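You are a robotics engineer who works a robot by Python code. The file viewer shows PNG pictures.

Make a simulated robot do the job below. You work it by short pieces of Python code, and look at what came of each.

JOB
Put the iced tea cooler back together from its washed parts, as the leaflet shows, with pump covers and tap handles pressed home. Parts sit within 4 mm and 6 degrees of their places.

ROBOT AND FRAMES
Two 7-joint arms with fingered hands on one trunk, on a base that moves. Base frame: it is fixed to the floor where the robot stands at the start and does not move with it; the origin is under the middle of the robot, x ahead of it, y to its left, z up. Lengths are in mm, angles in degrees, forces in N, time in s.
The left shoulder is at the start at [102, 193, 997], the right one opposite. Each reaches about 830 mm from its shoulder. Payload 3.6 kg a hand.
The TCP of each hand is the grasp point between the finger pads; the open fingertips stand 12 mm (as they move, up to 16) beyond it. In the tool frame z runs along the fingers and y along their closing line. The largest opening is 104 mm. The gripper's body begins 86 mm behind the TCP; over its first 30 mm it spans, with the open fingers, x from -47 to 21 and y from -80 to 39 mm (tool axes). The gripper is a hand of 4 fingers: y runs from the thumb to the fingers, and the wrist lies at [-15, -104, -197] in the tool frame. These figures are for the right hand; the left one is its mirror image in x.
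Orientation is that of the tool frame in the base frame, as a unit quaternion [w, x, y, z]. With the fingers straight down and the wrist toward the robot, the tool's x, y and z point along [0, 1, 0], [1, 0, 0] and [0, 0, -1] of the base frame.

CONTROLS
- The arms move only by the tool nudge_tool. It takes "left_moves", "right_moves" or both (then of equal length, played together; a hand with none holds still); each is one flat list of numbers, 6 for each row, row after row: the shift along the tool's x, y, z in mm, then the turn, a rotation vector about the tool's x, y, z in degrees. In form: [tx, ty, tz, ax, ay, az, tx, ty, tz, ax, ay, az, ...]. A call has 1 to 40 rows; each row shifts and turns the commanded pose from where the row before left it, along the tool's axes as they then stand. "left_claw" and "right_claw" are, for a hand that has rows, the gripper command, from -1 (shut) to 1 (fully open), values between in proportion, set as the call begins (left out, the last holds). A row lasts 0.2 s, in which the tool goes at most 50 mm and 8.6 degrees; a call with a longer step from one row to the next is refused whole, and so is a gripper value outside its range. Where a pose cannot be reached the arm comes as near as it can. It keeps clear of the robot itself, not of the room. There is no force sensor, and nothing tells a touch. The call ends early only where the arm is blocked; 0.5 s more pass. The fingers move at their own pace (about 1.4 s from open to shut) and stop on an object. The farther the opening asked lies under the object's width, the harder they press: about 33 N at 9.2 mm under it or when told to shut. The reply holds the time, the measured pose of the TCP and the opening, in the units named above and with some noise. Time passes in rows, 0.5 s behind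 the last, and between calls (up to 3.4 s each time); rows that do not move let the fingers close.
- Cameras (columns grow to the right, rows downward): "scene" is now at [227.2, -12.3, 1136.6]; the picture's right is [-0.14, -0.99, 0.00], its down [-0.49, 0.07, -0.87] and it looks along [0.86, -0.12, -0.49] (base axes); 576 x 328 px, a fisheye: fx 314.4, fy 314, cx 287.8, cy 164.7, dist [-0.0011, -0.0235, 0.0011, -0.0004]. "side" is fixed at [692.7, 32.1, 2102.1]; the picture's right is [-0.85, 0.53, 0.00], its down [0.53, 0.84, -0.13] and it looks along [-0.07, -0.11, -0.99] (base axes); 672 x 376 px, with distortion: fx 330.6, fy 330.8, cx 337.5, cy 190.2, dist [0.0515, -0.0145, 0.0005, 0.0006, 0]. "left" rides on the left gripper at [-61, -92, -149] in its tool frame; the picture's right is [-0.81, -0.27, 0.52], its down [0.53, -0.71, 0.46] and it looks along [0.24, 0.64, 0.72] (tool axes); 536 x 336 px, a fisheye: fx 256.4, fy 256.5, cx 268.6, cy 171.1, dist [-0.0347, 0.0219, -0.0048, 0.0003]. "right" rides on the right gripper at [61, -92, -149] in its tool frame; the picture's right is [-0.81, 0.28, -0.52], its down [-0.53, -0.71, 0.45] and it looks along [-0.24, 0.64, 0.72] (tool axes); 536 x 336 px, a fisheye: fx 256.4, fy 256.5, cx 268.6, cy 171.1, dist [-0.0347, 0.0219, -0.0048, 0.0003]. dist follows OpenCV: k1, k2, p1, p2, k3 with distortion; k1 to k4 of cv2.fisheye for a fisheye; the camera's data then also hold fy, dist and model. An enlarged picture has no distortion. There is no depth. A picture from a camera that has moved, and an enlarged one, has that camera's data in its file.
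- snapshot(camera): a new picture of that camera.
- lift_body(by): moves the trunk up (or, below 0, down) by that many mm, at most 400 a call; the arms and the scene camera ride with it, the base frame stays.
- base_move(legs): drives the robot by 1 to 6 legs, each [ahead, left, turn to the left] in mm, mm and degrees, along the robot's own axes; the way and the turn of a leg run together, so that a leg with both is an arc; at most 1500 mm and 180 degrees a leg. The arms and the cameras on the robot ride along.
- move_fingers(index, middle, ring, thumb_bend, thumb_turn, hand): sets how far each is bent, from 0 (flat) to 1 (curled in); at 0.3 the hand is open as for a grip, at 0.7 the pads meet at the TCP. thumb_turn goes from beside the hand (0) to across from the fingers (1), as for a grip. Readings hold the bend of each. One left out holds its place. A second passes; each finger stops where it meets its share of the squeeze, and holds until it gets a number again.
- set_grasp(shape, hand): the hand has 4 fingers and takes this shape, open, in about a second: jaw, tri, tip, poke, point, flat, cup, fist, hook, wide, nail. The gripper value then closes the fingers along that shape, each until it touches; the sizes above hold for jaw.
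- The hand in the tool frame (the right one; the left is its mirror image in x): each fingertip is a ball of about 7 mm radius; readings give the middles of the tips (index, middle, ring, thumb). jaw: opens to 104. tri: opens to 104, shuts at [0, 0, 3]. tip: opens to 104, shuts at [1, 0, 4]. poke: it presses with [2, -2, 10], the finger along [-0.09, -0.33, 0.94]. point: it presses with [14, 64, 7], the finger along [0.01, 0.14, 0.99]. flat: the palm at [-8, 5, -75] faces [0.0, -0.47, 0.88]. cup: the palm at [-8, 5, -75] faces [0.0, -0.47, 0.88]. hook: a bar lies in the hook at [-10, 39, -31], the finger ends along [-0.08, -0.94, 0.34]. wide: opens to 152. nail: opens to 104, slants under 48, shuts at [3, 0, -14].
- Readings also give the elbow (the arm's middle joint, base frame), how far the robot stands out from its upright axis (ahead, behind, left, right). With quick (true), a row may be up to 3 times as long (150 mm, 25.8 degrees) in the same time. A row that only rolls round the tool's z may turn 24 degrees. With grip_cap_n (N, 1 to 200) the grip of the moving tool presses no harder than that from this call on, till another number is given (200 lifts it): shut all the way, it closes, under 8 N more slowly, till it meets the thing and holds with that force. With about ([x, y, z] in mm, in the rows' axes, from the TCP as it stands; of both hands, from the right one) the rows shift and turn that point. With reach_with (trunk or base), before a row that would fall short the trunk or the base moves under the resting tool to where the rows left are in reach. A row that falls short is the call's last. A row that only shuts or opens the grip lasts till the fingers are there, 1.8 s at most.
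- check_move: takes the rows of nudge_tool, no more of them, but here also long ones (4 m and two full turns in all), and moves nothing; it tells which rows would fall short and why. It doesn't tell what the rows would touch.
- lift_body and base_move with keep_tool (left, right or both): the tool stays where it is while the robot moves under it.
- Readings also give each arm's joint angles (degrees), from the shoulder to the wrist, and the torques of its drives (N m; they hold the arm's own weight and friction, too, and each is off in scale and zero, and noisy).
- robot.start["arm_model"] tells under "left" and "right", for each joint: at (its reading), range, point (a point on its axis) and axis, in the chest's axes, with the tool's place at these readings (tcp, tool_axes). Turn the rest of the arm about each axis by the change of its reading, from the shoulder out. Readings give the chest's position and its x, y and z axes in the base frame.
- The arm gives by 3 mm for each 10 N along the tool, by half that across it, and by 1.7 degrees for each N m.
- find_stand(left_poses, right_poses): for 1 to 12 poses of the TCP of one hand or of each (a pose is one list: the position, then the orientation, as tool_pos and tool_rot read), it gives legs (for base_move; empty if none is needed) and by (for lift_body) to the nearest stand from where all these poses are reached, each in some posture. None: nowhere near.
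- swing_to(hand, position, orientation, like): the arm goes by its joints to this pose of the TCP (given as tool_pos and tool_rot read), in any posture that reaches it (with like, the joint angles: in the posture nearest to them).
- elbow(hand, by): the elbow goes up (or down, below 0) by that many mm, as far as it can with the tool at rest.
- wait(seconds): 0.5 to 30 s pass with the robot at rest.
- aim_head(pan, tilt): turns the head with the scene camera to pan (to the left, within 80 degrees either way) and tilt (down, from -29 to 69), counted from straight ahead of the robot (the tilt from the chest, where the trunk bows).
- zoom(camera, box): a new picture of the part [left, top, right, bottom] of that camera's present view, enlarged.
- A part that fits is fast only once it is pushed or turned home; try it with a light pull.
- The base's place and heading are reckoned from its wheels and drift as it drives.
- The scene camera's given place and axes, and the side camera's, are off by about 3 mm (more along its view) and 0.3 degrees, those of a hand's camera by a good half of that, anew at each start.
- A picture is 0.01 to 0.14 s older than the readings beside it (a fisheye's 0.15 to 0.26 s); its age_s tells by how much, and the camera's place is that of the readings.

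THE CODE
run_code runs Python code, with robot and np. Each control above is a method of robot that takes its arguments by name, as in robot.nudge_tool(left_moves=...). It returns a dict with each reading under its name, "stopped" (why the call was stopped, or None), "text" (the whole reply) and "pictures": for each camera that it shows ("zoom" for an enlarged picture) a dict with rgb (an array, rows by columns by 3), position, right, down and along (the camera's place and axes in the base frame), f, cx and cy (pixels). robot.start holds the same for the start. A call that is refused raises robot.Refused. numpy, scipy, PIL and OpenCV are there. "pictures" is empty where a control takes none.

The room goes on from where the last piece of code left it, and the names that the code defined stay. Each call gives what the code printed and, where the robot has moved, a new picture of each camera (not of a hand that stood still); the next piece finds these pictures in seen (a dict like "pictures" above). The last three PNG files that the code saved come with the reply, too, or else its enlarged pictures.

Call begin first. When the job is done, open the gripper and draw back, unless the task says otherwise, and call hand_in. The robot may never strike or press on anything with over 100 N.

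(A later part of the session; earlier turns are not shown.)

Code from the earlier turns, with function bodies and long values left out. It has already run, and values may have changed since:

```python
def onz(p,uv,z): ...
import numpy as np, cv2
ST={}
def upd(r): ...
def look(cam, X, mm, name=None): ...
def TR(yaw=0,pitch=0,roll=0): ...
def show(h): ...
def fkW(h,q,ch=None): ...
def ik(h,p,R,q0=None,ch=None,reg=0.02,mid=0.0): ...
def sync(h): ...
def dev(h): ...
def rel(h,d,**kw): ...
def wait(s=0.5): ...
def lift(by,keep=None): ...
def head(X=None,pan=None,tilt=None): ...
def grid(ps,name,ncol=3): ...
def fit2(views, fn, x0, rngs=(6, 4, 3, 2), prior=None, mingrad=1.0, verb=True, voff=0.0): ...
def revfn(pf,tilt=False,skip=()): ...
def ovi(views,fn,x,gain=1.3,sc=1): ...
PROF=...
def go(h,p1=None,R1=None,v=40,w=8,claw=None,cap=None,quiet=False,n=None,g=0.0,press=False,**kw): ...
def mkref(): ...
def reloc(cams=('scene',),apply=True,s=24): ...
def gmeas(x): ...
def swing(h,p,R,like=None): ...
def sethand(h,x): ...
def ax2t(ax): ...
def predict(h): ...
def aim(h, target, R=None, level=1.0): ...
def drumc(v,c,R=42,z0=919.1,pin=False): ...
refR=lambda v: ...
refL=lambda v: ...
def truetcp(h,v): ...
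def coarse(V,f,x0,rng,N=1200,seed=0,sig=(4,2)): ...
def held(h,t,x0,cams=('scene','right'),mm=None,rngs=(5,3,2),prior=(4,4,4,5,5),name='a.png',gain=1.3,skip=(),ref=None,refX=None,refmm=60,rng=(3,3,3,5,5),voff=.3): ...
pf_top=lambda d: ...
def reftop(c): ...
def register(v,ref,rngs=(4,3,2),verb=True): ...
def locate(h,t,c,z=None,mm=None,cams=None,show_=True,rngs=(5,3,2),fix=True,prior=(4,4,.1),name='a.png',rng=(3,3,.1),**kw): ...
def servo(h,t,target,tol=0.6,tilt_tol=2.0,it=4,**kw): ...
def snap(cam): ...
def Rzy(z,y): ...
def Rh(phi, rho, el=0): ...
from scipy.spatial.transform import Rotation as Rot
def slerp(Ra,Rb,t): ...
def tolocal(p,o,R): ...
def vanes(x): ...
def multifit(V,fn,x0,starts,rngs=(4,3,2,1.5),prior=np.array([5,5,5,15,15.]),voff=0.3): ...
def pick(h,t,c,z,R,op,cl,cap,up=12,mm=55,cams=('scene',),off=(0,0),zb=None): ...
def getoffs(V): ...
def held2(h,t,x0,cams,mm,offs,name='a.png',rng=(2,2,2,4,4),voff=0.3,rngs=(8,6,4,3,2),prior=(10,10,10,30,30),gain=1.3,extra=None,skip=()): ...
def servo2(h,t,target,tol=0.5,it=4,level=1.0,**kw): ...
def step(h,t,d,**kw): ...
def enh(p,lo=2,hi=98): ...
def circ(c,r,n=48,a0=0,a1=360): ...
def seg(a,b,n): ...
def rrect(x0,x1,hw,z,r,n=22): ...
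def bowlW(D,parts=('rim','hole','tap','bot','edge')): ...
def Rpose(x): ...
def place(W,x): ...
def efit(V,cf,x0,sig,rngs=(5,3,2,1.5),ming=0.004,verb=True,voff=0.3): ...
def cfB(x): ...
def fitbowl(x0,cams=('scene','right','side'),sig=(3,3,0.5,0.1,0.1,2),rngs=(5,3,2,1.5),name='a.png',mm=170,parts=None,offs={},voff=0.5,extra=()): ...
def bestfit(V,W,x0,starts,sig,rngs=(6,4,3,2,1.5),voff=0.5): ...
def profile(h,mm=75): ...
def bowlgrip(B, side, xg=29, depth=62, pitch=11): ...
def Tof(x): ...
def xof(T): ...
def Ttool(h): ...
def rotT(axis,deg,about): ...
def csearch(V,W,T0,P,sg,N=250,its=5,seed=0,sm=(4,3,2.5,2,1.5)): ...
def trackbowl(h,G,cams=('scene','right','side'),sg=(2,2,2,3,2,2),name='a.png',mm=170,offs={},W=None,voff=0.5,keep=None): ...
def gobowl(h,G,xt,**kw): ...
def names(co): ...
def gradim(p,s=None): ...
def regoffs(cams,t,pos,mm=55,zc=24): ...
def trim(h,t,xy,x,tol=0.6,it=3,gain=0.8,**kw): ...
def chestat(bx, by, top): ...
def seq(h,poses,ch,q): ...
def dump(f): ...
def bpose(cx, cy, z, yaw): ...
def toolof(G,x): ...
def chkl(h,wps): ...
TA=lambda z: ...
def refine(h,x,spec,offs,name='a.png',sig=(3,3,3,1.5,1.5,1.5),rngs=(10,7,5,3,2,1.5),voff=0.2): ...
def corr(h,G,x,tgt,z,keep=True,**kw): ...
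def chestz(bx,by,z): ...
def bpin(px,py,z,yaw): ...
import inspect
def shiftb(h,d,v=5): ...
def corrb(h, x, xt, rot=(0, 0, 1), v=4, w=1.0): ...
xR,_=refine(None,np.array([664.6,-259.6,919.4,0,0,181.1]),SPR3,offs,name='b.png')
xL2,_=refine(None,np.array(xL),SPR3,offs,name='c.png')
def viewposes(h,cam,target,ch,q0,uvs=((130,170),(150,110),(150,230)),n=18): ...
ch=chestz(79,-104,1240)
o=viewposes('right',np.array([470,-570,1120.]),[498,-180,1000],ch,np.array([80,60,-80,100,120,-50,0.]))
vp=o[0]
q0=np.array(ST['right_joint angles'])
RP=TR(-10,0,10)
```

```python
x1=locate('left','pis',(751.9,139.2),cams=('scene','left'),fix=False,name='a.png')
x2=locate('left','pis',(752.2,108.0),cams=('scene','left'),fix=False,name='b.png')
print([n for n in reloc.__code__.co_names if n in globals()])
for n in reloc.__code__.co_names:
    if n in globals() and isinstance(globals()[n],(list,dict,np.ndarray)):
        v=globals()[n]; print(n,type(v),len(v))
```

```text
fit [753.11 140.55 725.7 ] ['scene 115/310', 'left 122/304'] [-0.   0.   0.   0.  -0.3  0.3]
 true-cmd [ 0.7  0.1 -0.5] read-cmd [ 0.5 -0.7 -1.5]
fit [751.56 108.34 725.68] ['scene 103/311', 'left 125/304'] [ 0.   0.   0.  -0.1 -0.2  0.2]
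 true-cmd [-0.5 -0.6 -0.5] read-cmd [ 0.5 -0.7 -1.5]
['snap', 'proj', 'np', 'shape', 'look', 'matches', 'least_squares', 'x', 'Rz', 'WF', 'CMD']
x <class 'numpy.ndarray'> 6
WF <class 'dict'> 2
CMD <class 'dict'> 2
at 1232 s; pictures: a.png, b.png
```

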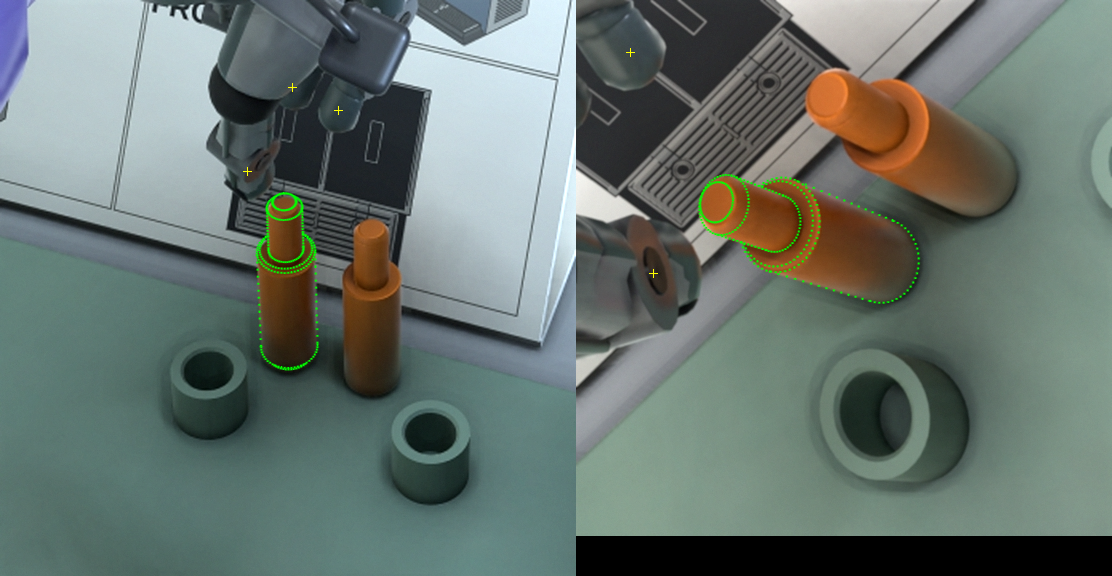

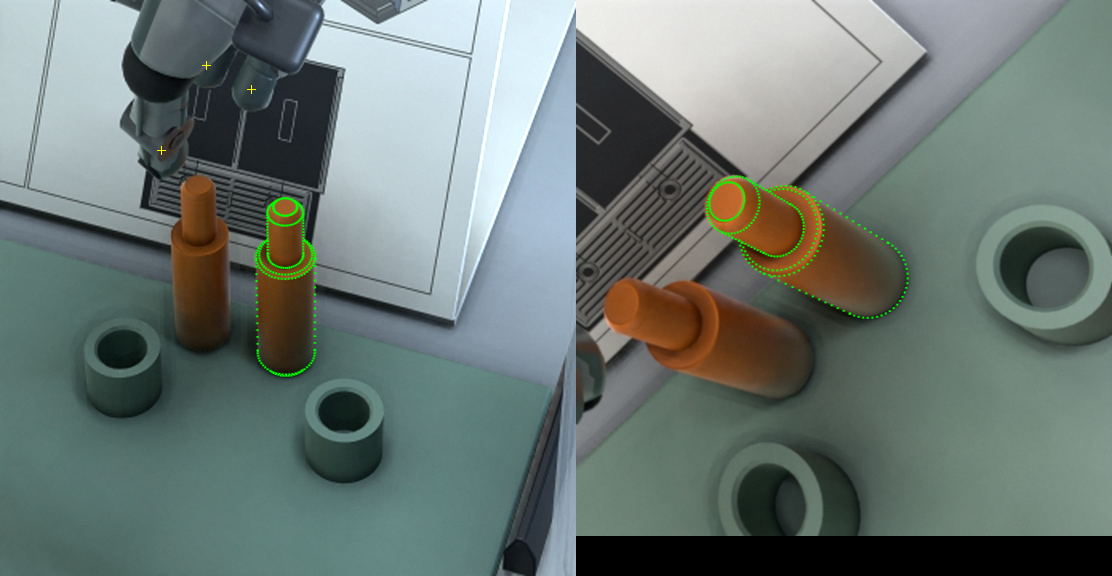

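```python
pa=look('scene',[790,55,725],40); pb=look('scene',[870,55,960],70)
grid([pa['rgb'],pb['rgb']],'a.png')
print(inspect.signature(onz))
```

```text
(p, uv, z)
at 1232 s; pictures: a.png
```

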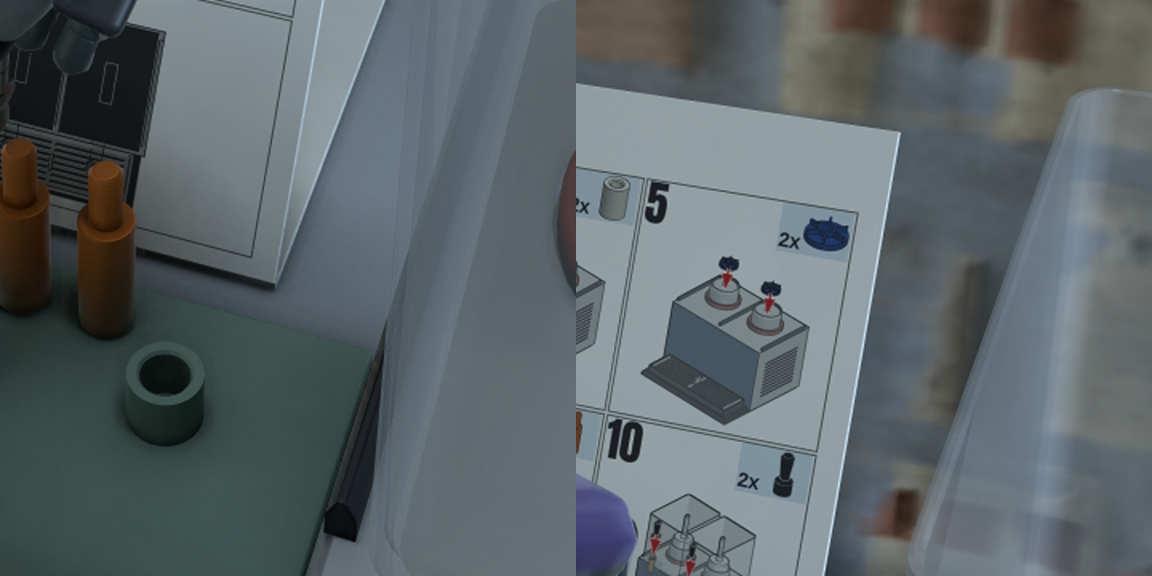

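```python
A=onz(pa,(274,285),724); print(A)
for z in (960,980,1000,1020,1040): print(z,onz(pb,(900-576,131),z).round(1))
```

```text
[788.29  58.19 724.  ]
960 [989.   69.8 960. ]
980 [948.5  61.5 980. ]
1000 [ 908.    53.2 1000. ]
1020 [ 867.5   44.9 1020. ]
1040 [ 827.    36.6 1040. ]
at 1232 s; pictures: none, as the robot has not moved
```

```python
x=pick('left','pis',(753.0,140.4),791.0,RP,-0.55,-1,10,up=12,mm=55,off=(-1.2,-1.0))
```

```text
left p [751.6 138.9 792.6] ypr [-9.99  0.2   9.8 ] w 2.2 elb [ 372.  230. 1010.] q [77, 32, -49, 67, 34, -56, 15]
[[-8.9, 7.1, 4.3], [9.0, 8.7, 4.6], [24.8, -5.2, -64.6], [-1.0, -10.7, 3.2]]
fit [751.57 139.55 738.99   0.75  -0.95] ['scene 94/310', 'left 100/295'] [-0.1  0.  -0.   0.6 -0.4  0.3]
left p [751.7 139.3 804.1] ypr [-9.99  0.2   9.8 ] w 2.2 elb [ 374.  230. 1014.] q [77, 32, -48, 68, 35, -58, 15]
(array([-11.  ,  -0.25,  63.05]), array([ 0.16, -0.01, -0.99]))
at 1238 s; pictures: scene, left, side, a.png
```

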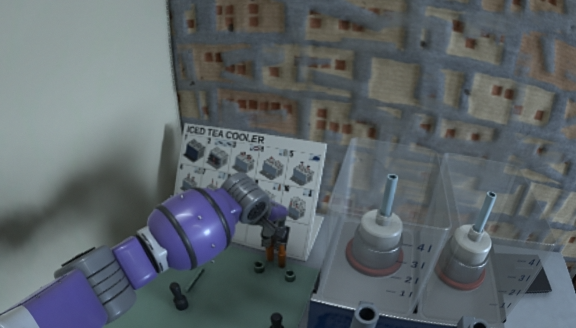

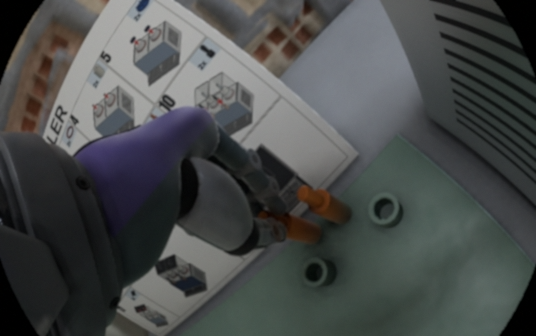

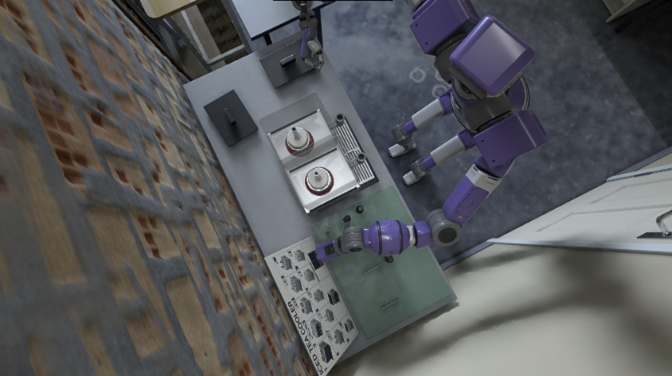

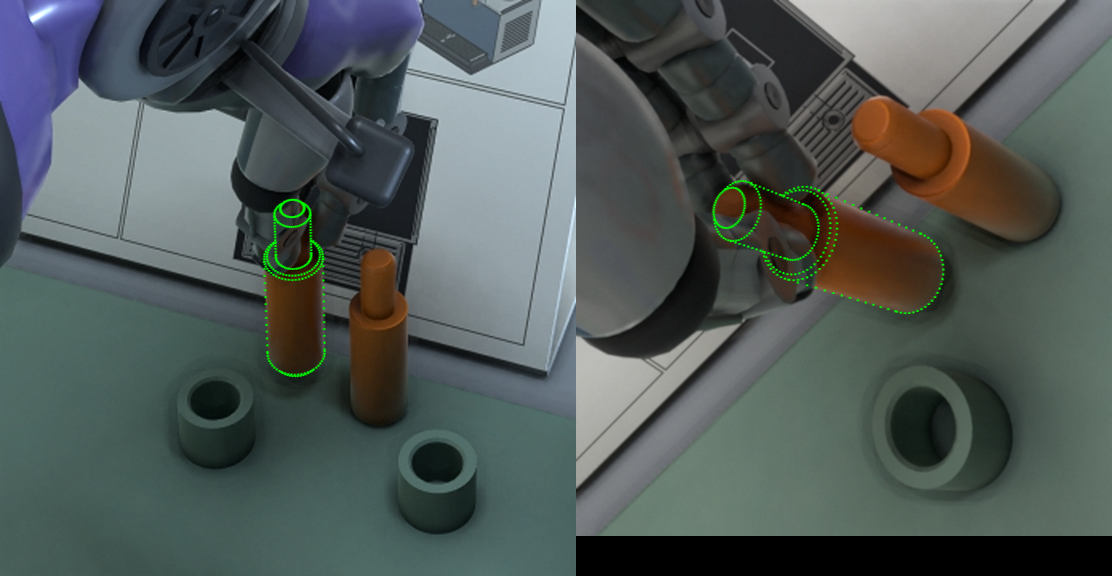

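```python
RT=TR(-95,0,10)
wps=[(np.array([745,139,880.]),RP),(np.array([600,160,1000.]),TR(-20,0,10)),(np.array([450,100,1075.]),TR(-50,0,10)),(np.array([440,-60,1075.]),TR(-85,0,10)),(np.array([455,-263,1070.]),RT)]
print(chkl('left',wps+[(np.array([500,-263,1050.]),RT),(np.array([500,-263,1000.]),RT)]))
rel('left',[0,0,20],v=8,quiet=True)
for p,R in wps: go('left',p,R,v=22,w=5,quiet=True)
show('left')
head(pan=-18,tilt=35); wait(0.6)
grid([look('right',[500,-263,1060],110)['rgb'],look('scene',[500,-263,1010],90)['rgb'],look('left',[490,-263,1000],70)['rgb']],'a.png')
```

```text
every row is in reach
left p [ 449.6  101.8 1078.1] ypr [-49.75   0.2    9.8 ] w 3.0 elb [ 221.  388. 1150.] q [77, 79, -22, 141, 93, -78, 7]
   dev [-0.4  1.8  3.1] [0.02 0.28 0.25]
left p [ 455.9 -263.  1071.2] ypr [-95.05   0.13  10.01] w 3.0 elb [ 456.   88. 1115.] q [104, 6, -58, 110, 75, -86, -2]
at 1251 s; pictures: scene, left, side, a.png
```

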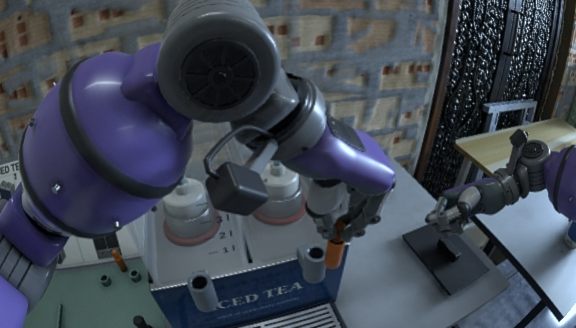

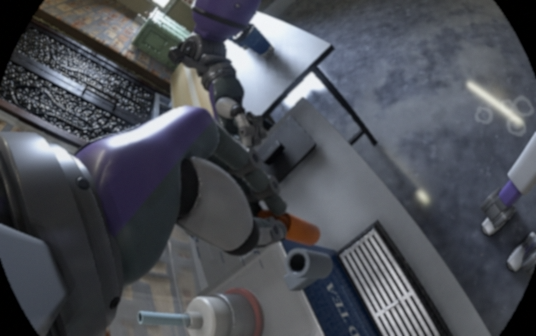

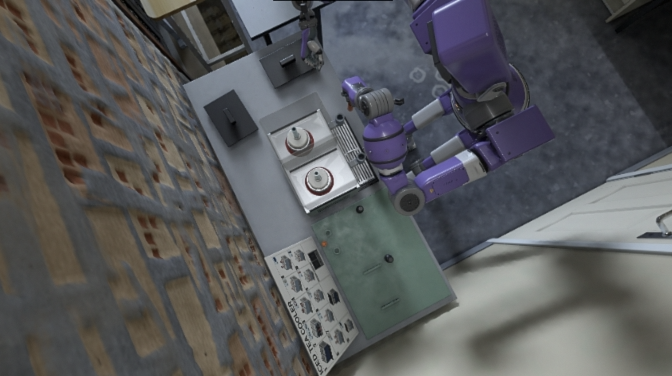

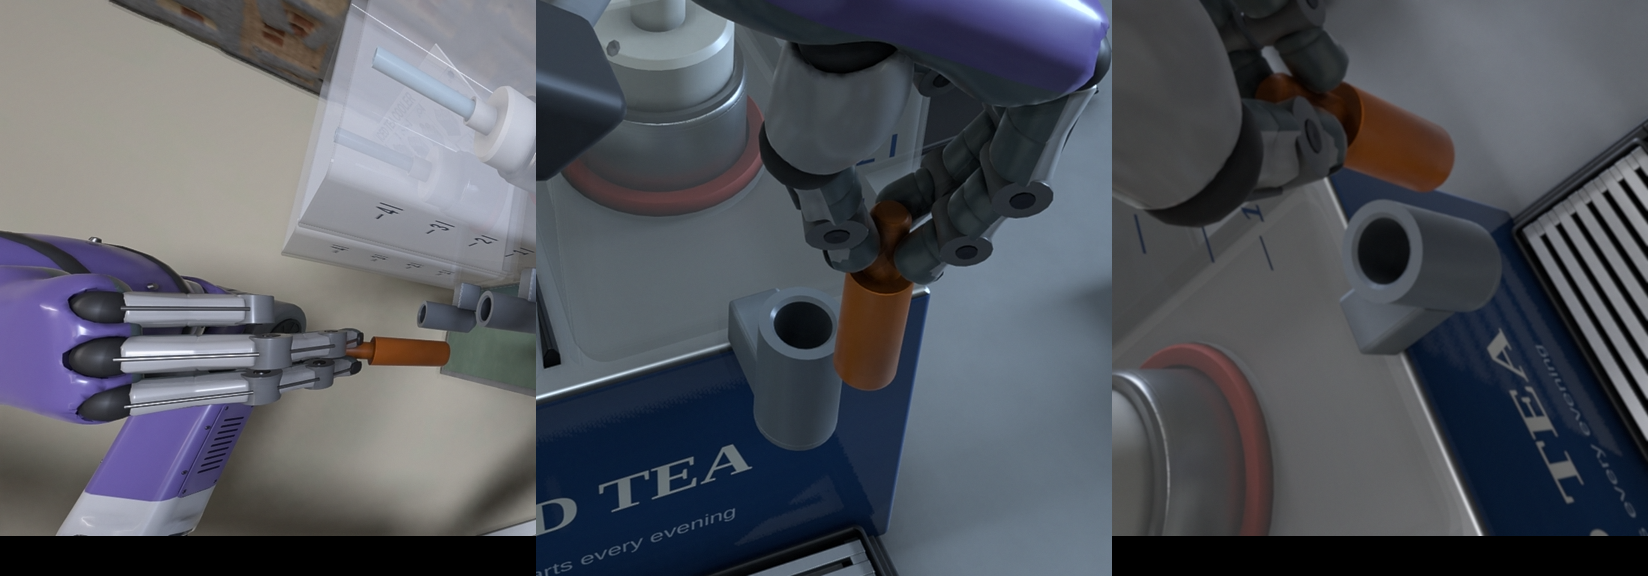

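```python
r=upd(robot.elbow(hand='left',by=90)); show('left'); wait(0.5)
PROF['tap']=[(0,0),(15.9,0),(15.9,45),(12,45),(10.7,43.7)]
TAPR=place([np.array([[165,0,60.]])],np.r_[xR[:2],919.8,0,0,xR[5]])[0][0]; TAPL=place([np.array([[165,0,60.]])],np.r_[xL2[:2],919.8,0,0,xL2[5]])[0][0]
print(TAPR,TAPL)
WT=[circ(15.9,0) if False else None]
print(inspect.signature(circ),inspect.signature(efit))
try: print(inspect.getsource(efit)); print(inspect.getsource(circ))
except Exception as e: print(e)
grid([look('right',TAPR-[0,0,15],45)['rgb'],look('scene',TAPR-[0,0,15],45)['rgb'],look('left',TAPR-[0,0,15],45)['rgb']],'a.png')
```

```text
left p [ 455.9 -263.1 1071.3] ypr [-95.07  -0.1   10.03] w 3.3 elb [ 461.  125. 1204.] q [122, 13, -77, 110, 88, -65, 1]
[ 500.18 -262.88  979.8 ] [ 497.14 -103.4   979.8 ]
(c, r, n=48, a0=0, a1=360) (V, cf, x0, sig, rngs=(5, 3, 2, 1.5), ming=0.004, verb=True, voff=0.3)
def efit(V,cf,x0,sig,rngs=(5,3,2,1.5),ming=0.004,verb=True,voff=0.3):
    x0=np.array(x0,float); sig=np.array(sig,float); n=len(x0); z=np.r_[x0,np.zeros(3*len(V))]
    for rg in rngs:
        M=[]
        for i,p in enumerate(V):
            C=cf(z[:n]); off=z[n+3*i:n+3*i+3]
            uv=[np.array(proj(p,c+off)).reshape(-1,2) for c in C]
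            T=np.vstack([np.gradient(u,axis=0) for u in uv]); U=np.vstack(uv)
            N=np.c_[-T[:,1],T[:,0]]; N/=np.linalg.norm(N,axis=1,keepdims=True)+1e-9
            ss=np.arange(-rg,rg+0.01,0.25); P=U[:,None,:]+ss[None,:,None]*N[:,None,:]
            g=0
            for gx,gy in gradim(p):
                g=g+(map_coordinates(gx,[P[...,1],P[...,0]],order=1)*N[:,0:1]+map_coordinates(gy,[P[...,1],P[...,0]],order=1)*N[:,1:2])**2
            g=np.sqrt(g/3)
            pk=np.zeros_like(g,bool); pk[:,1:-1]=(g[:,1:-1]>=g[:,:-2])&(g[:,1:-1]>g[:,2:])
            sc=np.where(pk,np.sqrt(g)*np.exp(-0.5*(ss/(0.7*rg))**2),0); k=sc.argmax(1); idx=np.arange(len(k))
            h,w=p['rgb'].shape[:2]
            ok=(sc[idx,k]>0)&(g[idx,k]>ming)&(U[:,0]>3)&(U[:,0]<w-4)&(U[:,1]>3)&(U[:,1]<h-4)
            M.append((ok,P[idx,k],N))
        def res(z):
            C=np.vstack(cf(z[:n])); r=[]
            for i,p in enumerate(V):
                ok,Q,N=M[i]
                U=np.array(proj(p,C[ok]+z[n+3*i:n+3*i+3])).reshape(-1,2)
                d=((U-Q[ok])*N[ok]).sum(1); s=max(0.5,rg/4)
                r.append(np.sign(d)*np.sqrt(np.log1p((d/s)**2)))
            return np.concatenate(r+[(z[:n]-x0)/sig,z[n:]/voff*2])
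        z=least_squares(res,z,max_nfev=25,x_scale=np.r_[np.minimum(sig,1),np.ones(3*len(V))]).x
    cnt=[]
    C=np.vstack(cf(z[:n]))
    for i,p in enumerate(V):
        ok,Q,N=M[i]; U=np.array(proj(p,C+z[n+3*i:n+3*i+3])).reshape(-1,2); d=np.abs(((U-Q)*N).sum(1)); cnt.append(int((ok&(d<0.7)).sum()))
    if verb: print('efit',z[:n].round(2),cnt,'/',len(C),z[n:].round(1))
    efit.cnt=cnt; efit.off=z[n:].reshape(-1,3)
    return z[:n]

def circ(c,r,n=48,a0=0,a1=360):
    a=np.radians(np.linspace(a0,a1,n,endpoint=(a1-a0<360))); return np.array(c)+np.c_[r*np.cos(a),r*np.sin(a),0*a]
at 1253 s; pictures: scene, side, a.png
```

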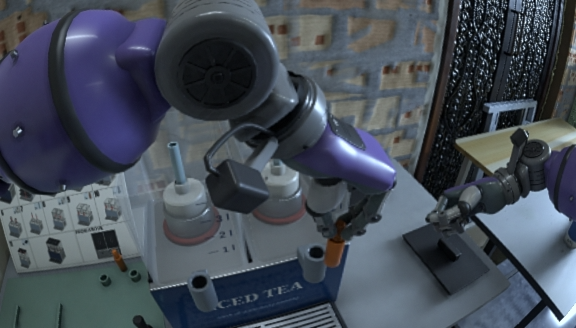

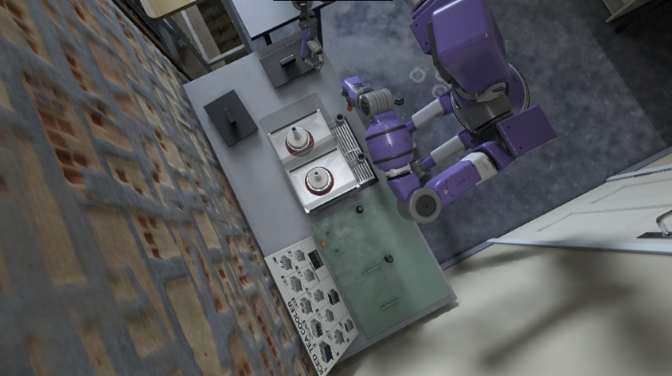

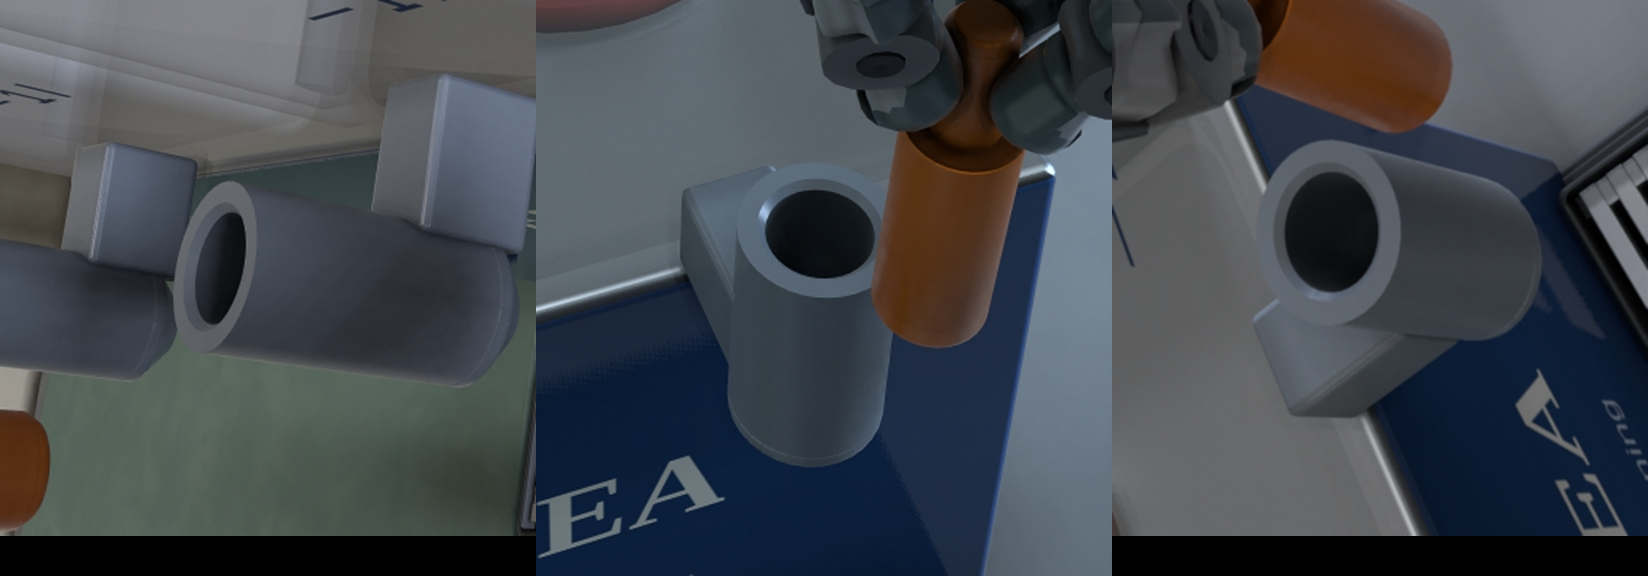

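```python
HT=56.0
PROF['tap']=[(0,0),(15.9,0),(15.9,HT),(12,HT),(10.7,HT-1.3)]
def regtap(T,cams,name='b.png',mm=42):
    o={}; ims=[]; pos=np.array(T)-[0,0,HT]
    for cn in cams:
        p=look(cn,pos+[0,0,HT-20],mm); f=revfn(PROF['tap'],tilt=True); x0=np.r_[pos,0,0]
        x=coarse([p],f,x0,np.array([3,3,3,0.01,0.01]))
        x=fit2([p],f,x,rngs=(8,6,4,3,2),prior=np.array([3,3,3,0.02,0.02]),voff=0.0)
        d=pos-x[:3]; a=np.array(T)-np.array(p['position']); a/=np.linalg.norm(a); o[cn]=d-a*(d@a)
        ims+=ovi([p],f,x,gain=1.5)
    grid(ims,name,3); print({k:v.round(2) for k,v in o.items()}); return o
offs=regtap(TAPR,('scene','right','left'))
K=dict(cams=('scene','right','left'),mm=55,offs=offs)
print(predict('left').round(1))
x,V=held2('left','pis',predict('left'),**K); sethand('left',x)
```

```text
fit [ 500.47 -262.35  923.07   -0.     -0.  ] ['scene 92/217'] []
fit [ 497.94 -261.32  922.19    0.     -0.  ] ['right 96/197'] []
fit [ 498.99 -262.8   923.32   -0.      0.  ] ['left 84/217'] []
{'scene': array([ 0.03, -0.69,  0.28]), 'right': array([2.4 , 0.14, 0.87]), 'left': array([ 1.11, -0.02,  0.62])}
[ 455.1 -262.8 1006.    -0.9   -0.8]
fit [ 460.72 -264.6  1005.14    0.89   -2.84] ['scene 116/304', 'right 86/297', 'left 111/294'] [ 0.   0.   0.  -0.3 -0.1 -0.2 -0.2  0.  -0.1]
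at 1253 s; pictures: b.png, a.png
```

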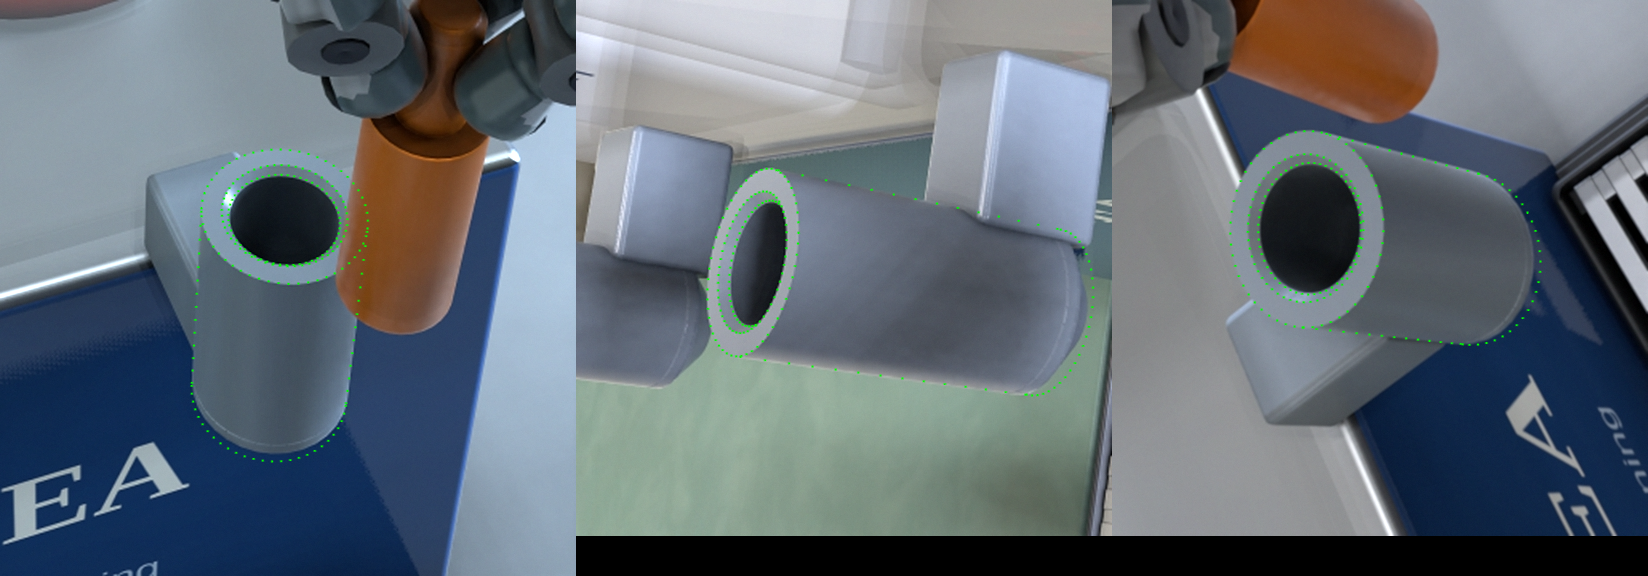

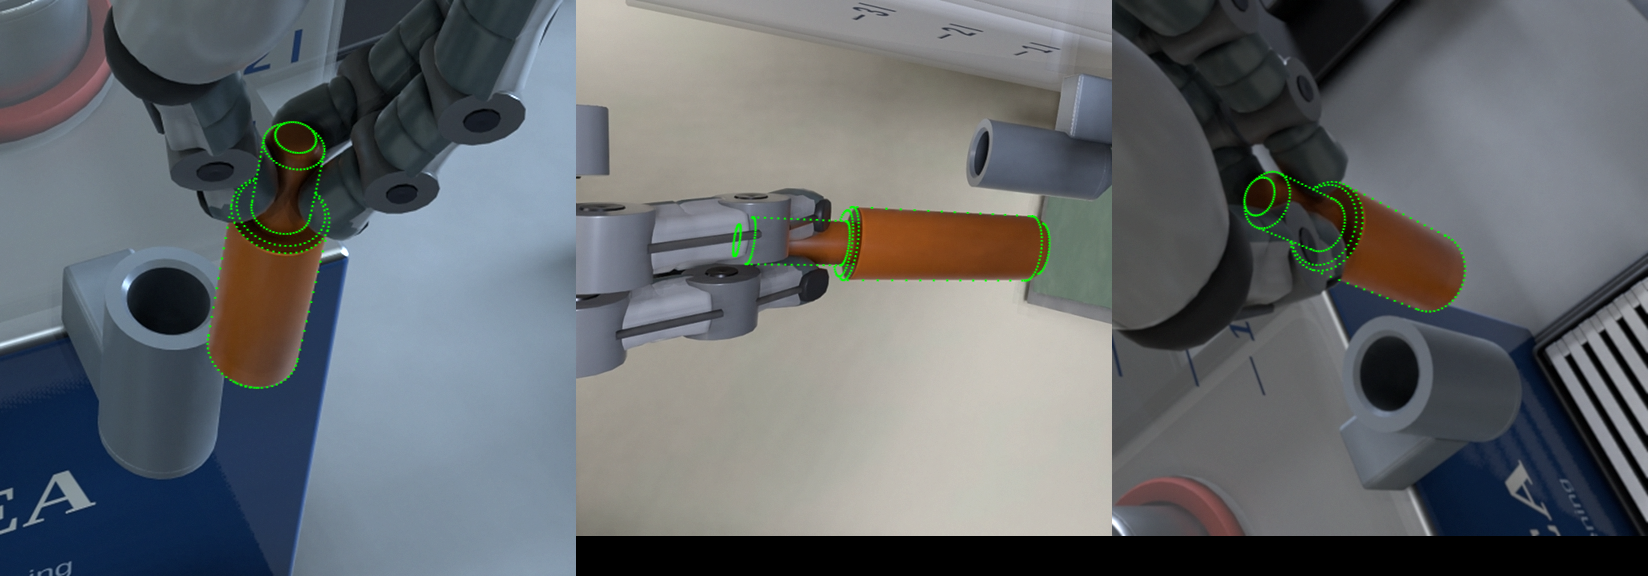

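```python
HT=53.0
PROF['tap']=[(0,0),(15.9,0),(15.9,HT),(12,HT),(10.7,HT-1.3)]
p,R=aim('left',[TAPR[0],TAPR[1],998])
go('left',p,R,v=8,w=2); wait(0.5)
offs=regtap(TAPR,('scene','right','left')); K=dict(cams=('scene','right','left'),mm=55,offs=offs)
x,V=held2('left','pis',predict('left'),**K); sethand('left',x)
grid([look('right',[520,-263,1080],110)['rgb']],'c.png')
```

```text
left p [ 498.  -260.1 1064.3] ypr [-95.    -1.29   7.14] w 3.8 elb [ 457.  126. 1188.] q [119, 14, -76, 101, 92, -65, -9]
   dev [0.4 0.2 1.3] [-0.15  0.11 -0.03]
fit [ 499.22 -261.85  927.59   -0.      0.  ] ['scene 115/217'] []
fit [ 497.79 -262.4   925.73   -0.     -0.  ] ['right 106/197'] []
fit [ 500.17 -261.49  928.1     0.     -0.  ] ['left 92/216'] []
{'scene': array([ 0.14, -0.61,  0.33]), 'right': array([2.45, 0.11, 0.81]), 'left': array([-0.48, -0.69,  0.17])}
fit [ 498.7  -261.63  996.81    0.48    0.23] ['scene 108/307', 'right 82/295', 'left 93/294'] [-0.  -0.  -0.   0.  -0.   0.1  0.   0.  -0.1]
at 1255 s; pictures: scene, left, side, b.png, a.png, c.png
```

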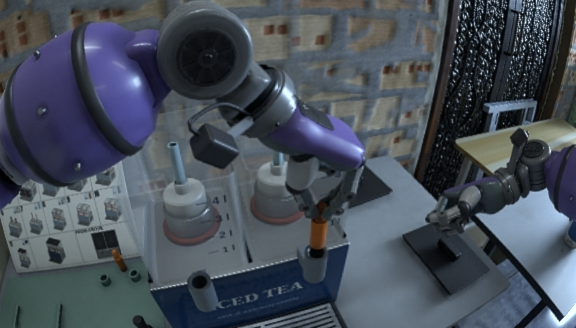

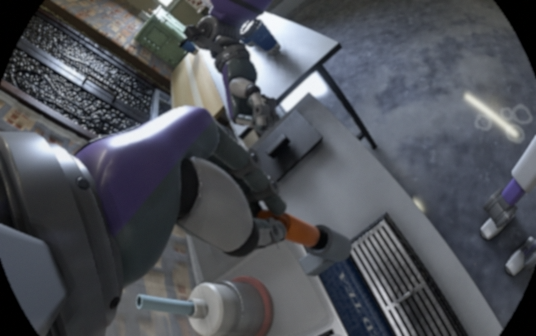

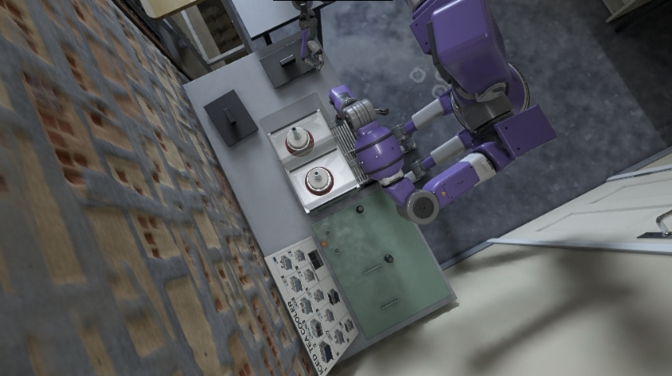

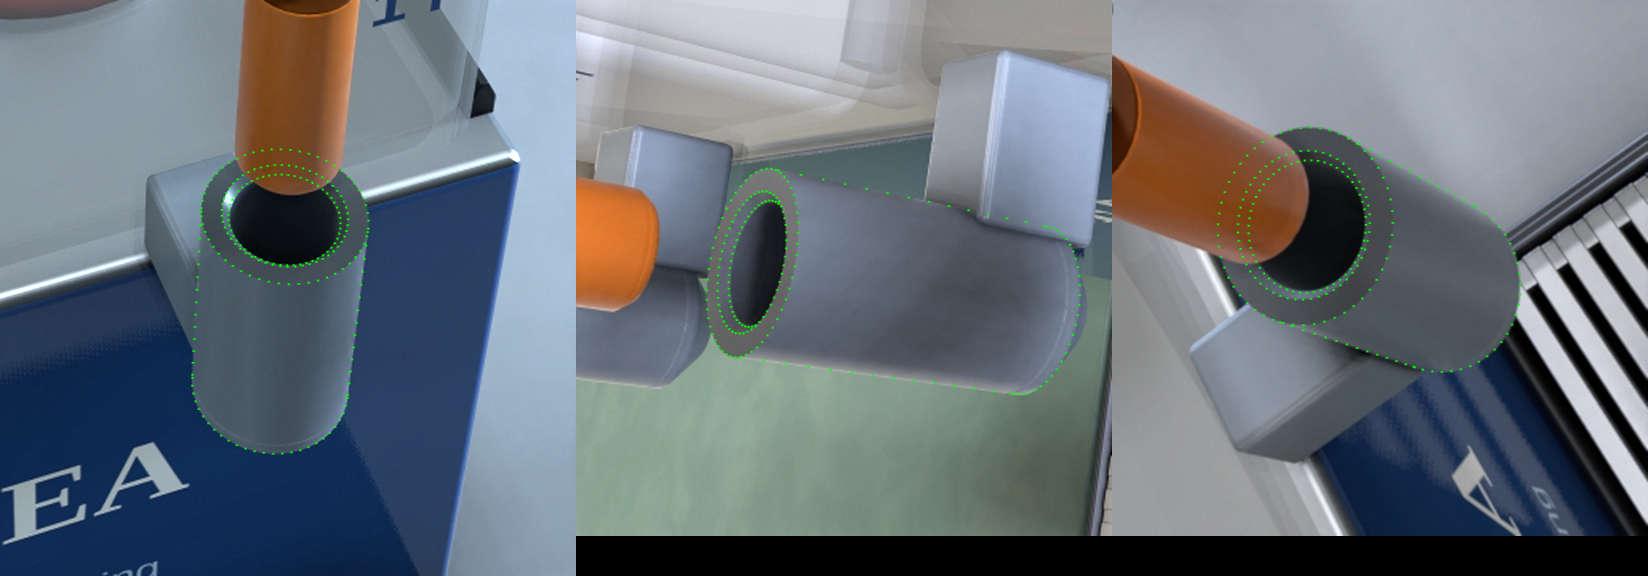

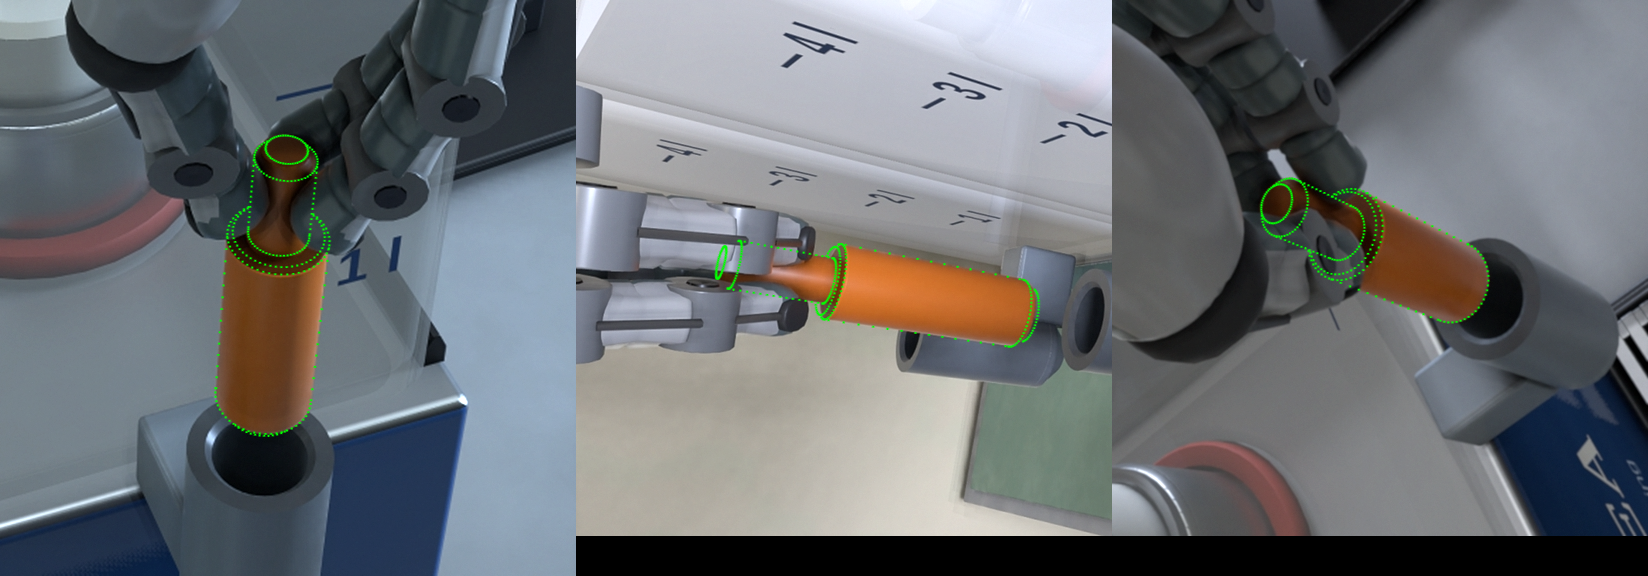

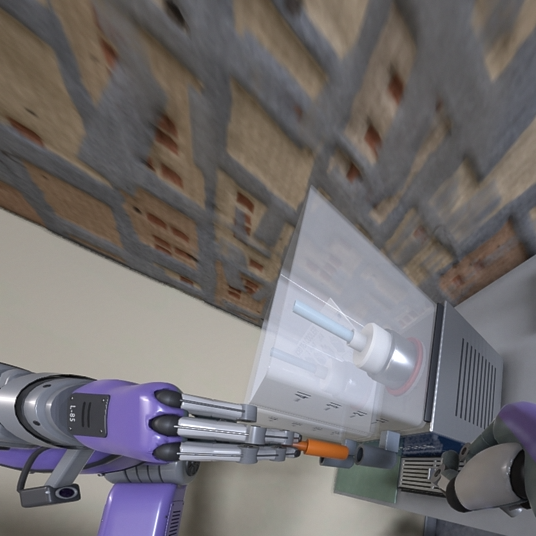

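```python
rel('left',[TAPR[0]-x[0],TAPR[1]-x[1],983-x[2]],v=3,quiet=True); wait(0.5)
K=dict(cams=('scene','right'),mm=50,offs=offs)
x,V=held2('left','pis',predict('left'),**K); sethand('left',x)
x=trim('left','pis',TAPR,x,**K)
```

```text
fit [ 501.45 -262.66  983.3     0.15    0.05] ['scene 108/308', 'right 99/297'] [ 0.  0.  0. -0. -0. -0.]
fit [ 501.12 -263.68  983.32    0.16    0.01] ['scene 112/307', 'right 97/297'] [ 0.  0.  0. -0. -0. -0.]
fit [ 499.88 -262.69  983.24    0.11   -0.02] ['scene 97/306', 'right 94/297'] [-0.  0. -0.  0. -0.  0.]
at 1259 s; pictures: scene, left, side, a.png
```

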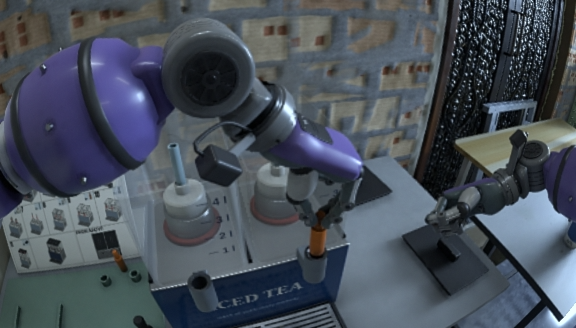

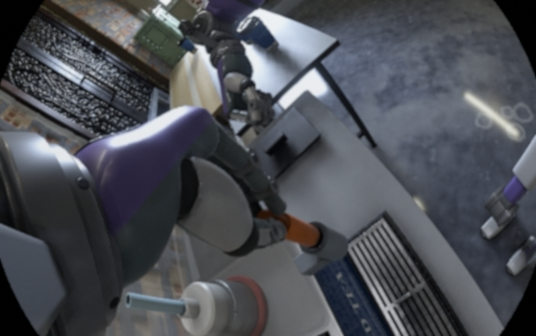

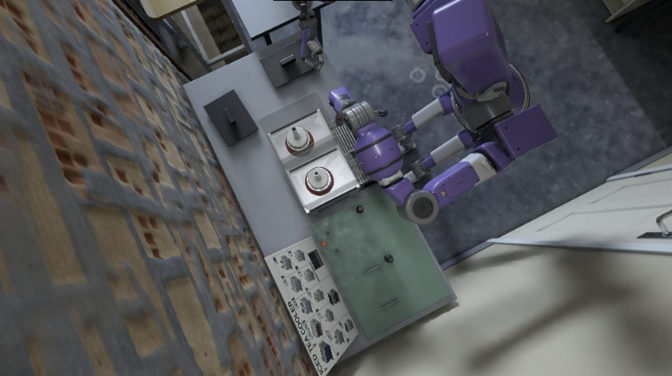

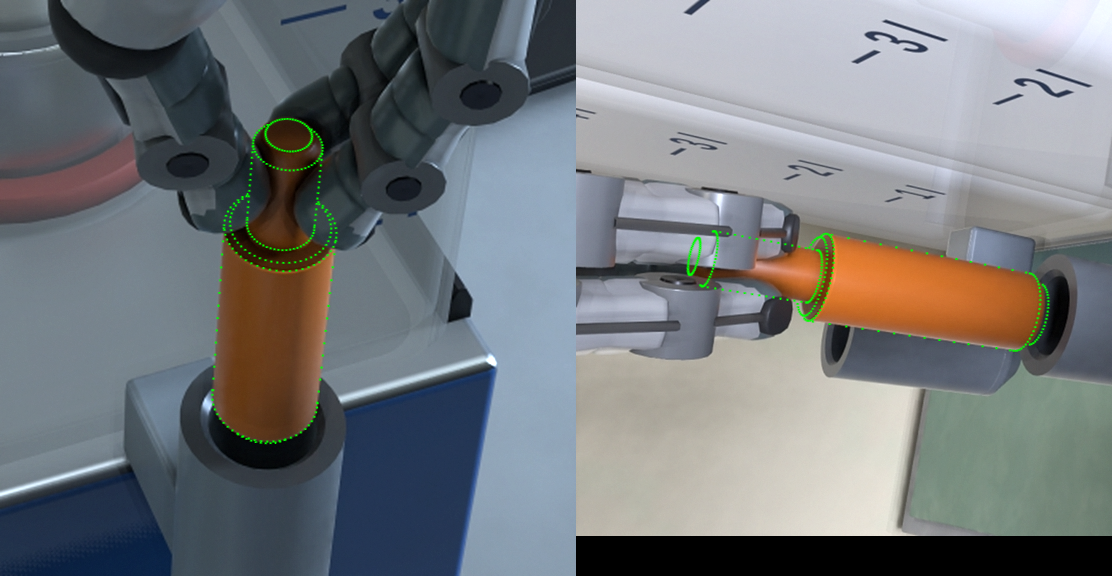

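```python
for d in (-8,-10,-10):
    x=step('left','pis',[0,0,d],rng=(1,1,2,1,1),**K)
    if dev('left')[0][2]>3: break
grid([look('right',[520,-263,1060],70)['rgb']],'c.png')
```

```text
fit [ 499.55 -261.98  975.67    1.12    0.53] ['scene 98/306', 'right 114/297'] [-0.  0. -0.  0. -0.  0.]
  pred [ 499.9 -262.7  975.2    0.1   -0. ] dev [ 0.5 -0.2  2. ] w 1.5 tq [15.4  1.5  7.7  1.   0.1  0.6  0.2]
fit [ 500.5  -262.3   965.54    0.4     0.34] ['scene 75/308', 'right 93/297'] [ 0.  0.  0. -0. -0. -0.]
  pred [ 499.9 -262.7  965.2    0.1   -0. ] dev [ 1.7 -0.2  0.3] w 4.4 tq [15.5  1.4  7.4  1.   0.1  0.5  0.1]
fit [ 500.07 -262.05  955.77    0.84    0.07] ['scene 72/306', 'right 89/298'] [-0. -0. -0.  0.  0.  0.]
  pred [ 499.9 -262.7  955.2    0.1   -0. ] dev [-0.2  0.4  1.7] w 4.5 tq [15.6  1.6  7.8  1.3  0.   0.6  0.2]
at 1267 s; pictures: scene, left, side, a.png, c.png
```

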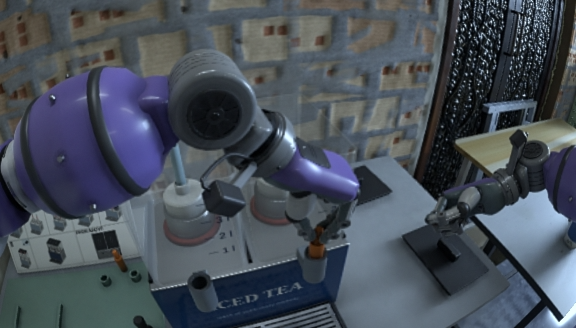

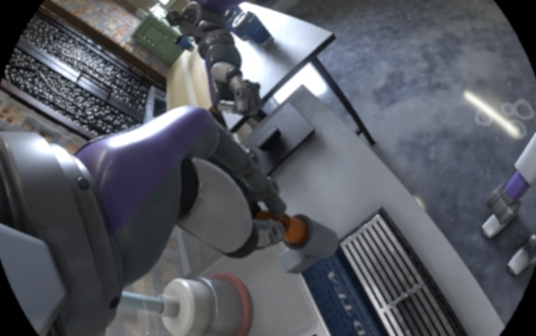

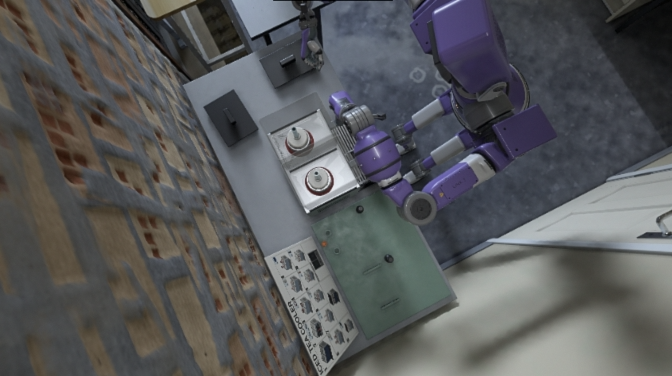

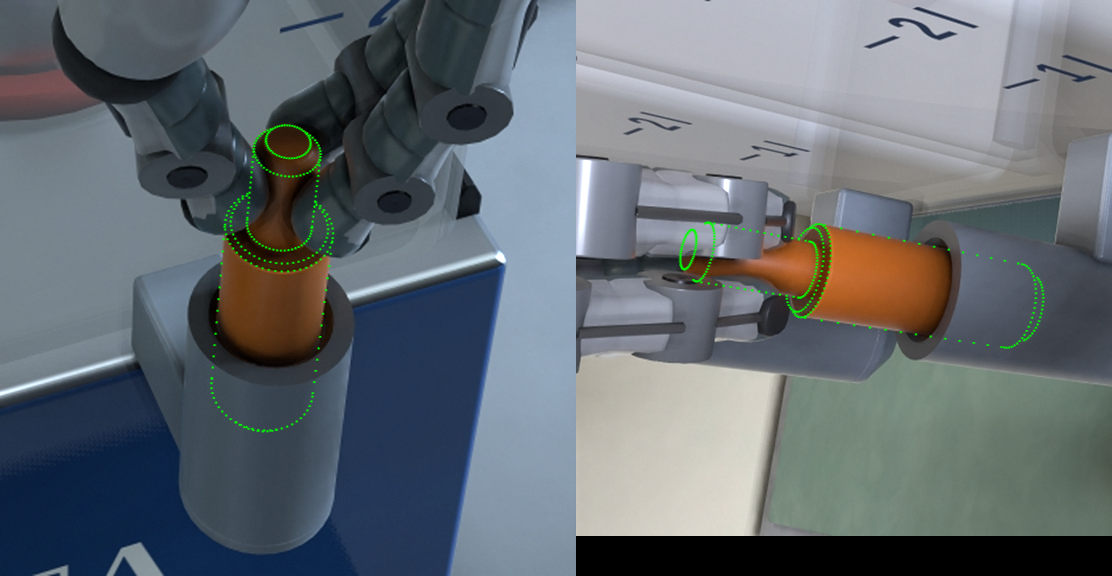

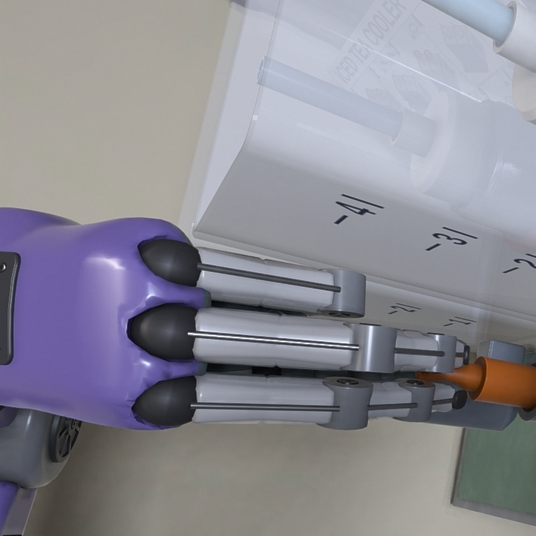

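```python
for d in (-10,-8):
    x=step('left','pis',[0,0,d],rng=(1,1,2,1,1),**K)
    if dev('left')[0][2]>3: break
grid([look('right',[520,-263,1060],70)['rgb']],'c.png')
```

```text
fit [ 500.3  -263.11  944.91   -0.37    0.75] ['scene 61/307', 'right 76/299'] [-0.  -0.  -0.   0.1  0.   0.1]
  pred [ 499.9 -262.7  945.2    0.1   -0. ] dev [ 2.4 -0.1  2. ] w 1.6 tq [15.8  1.3  7.3  1.1  0.   0.6  0.2]
fit [ 500.55 -262.86  937.64    0.35    0.  ] ['scene 56/305', 'right 77/300'] [-0. -0. -0.  0.  0.  0.]
  pred [ 499.9 -262.7  937.2    0.1   -0. ] dev [1.5 0.  2.4] w 3.0 tq [15.8  1.1  7.4  1.7  0.1  0.6  0.2]
at 1272 s; pictures: scene, left, side, a.png, c.png
```

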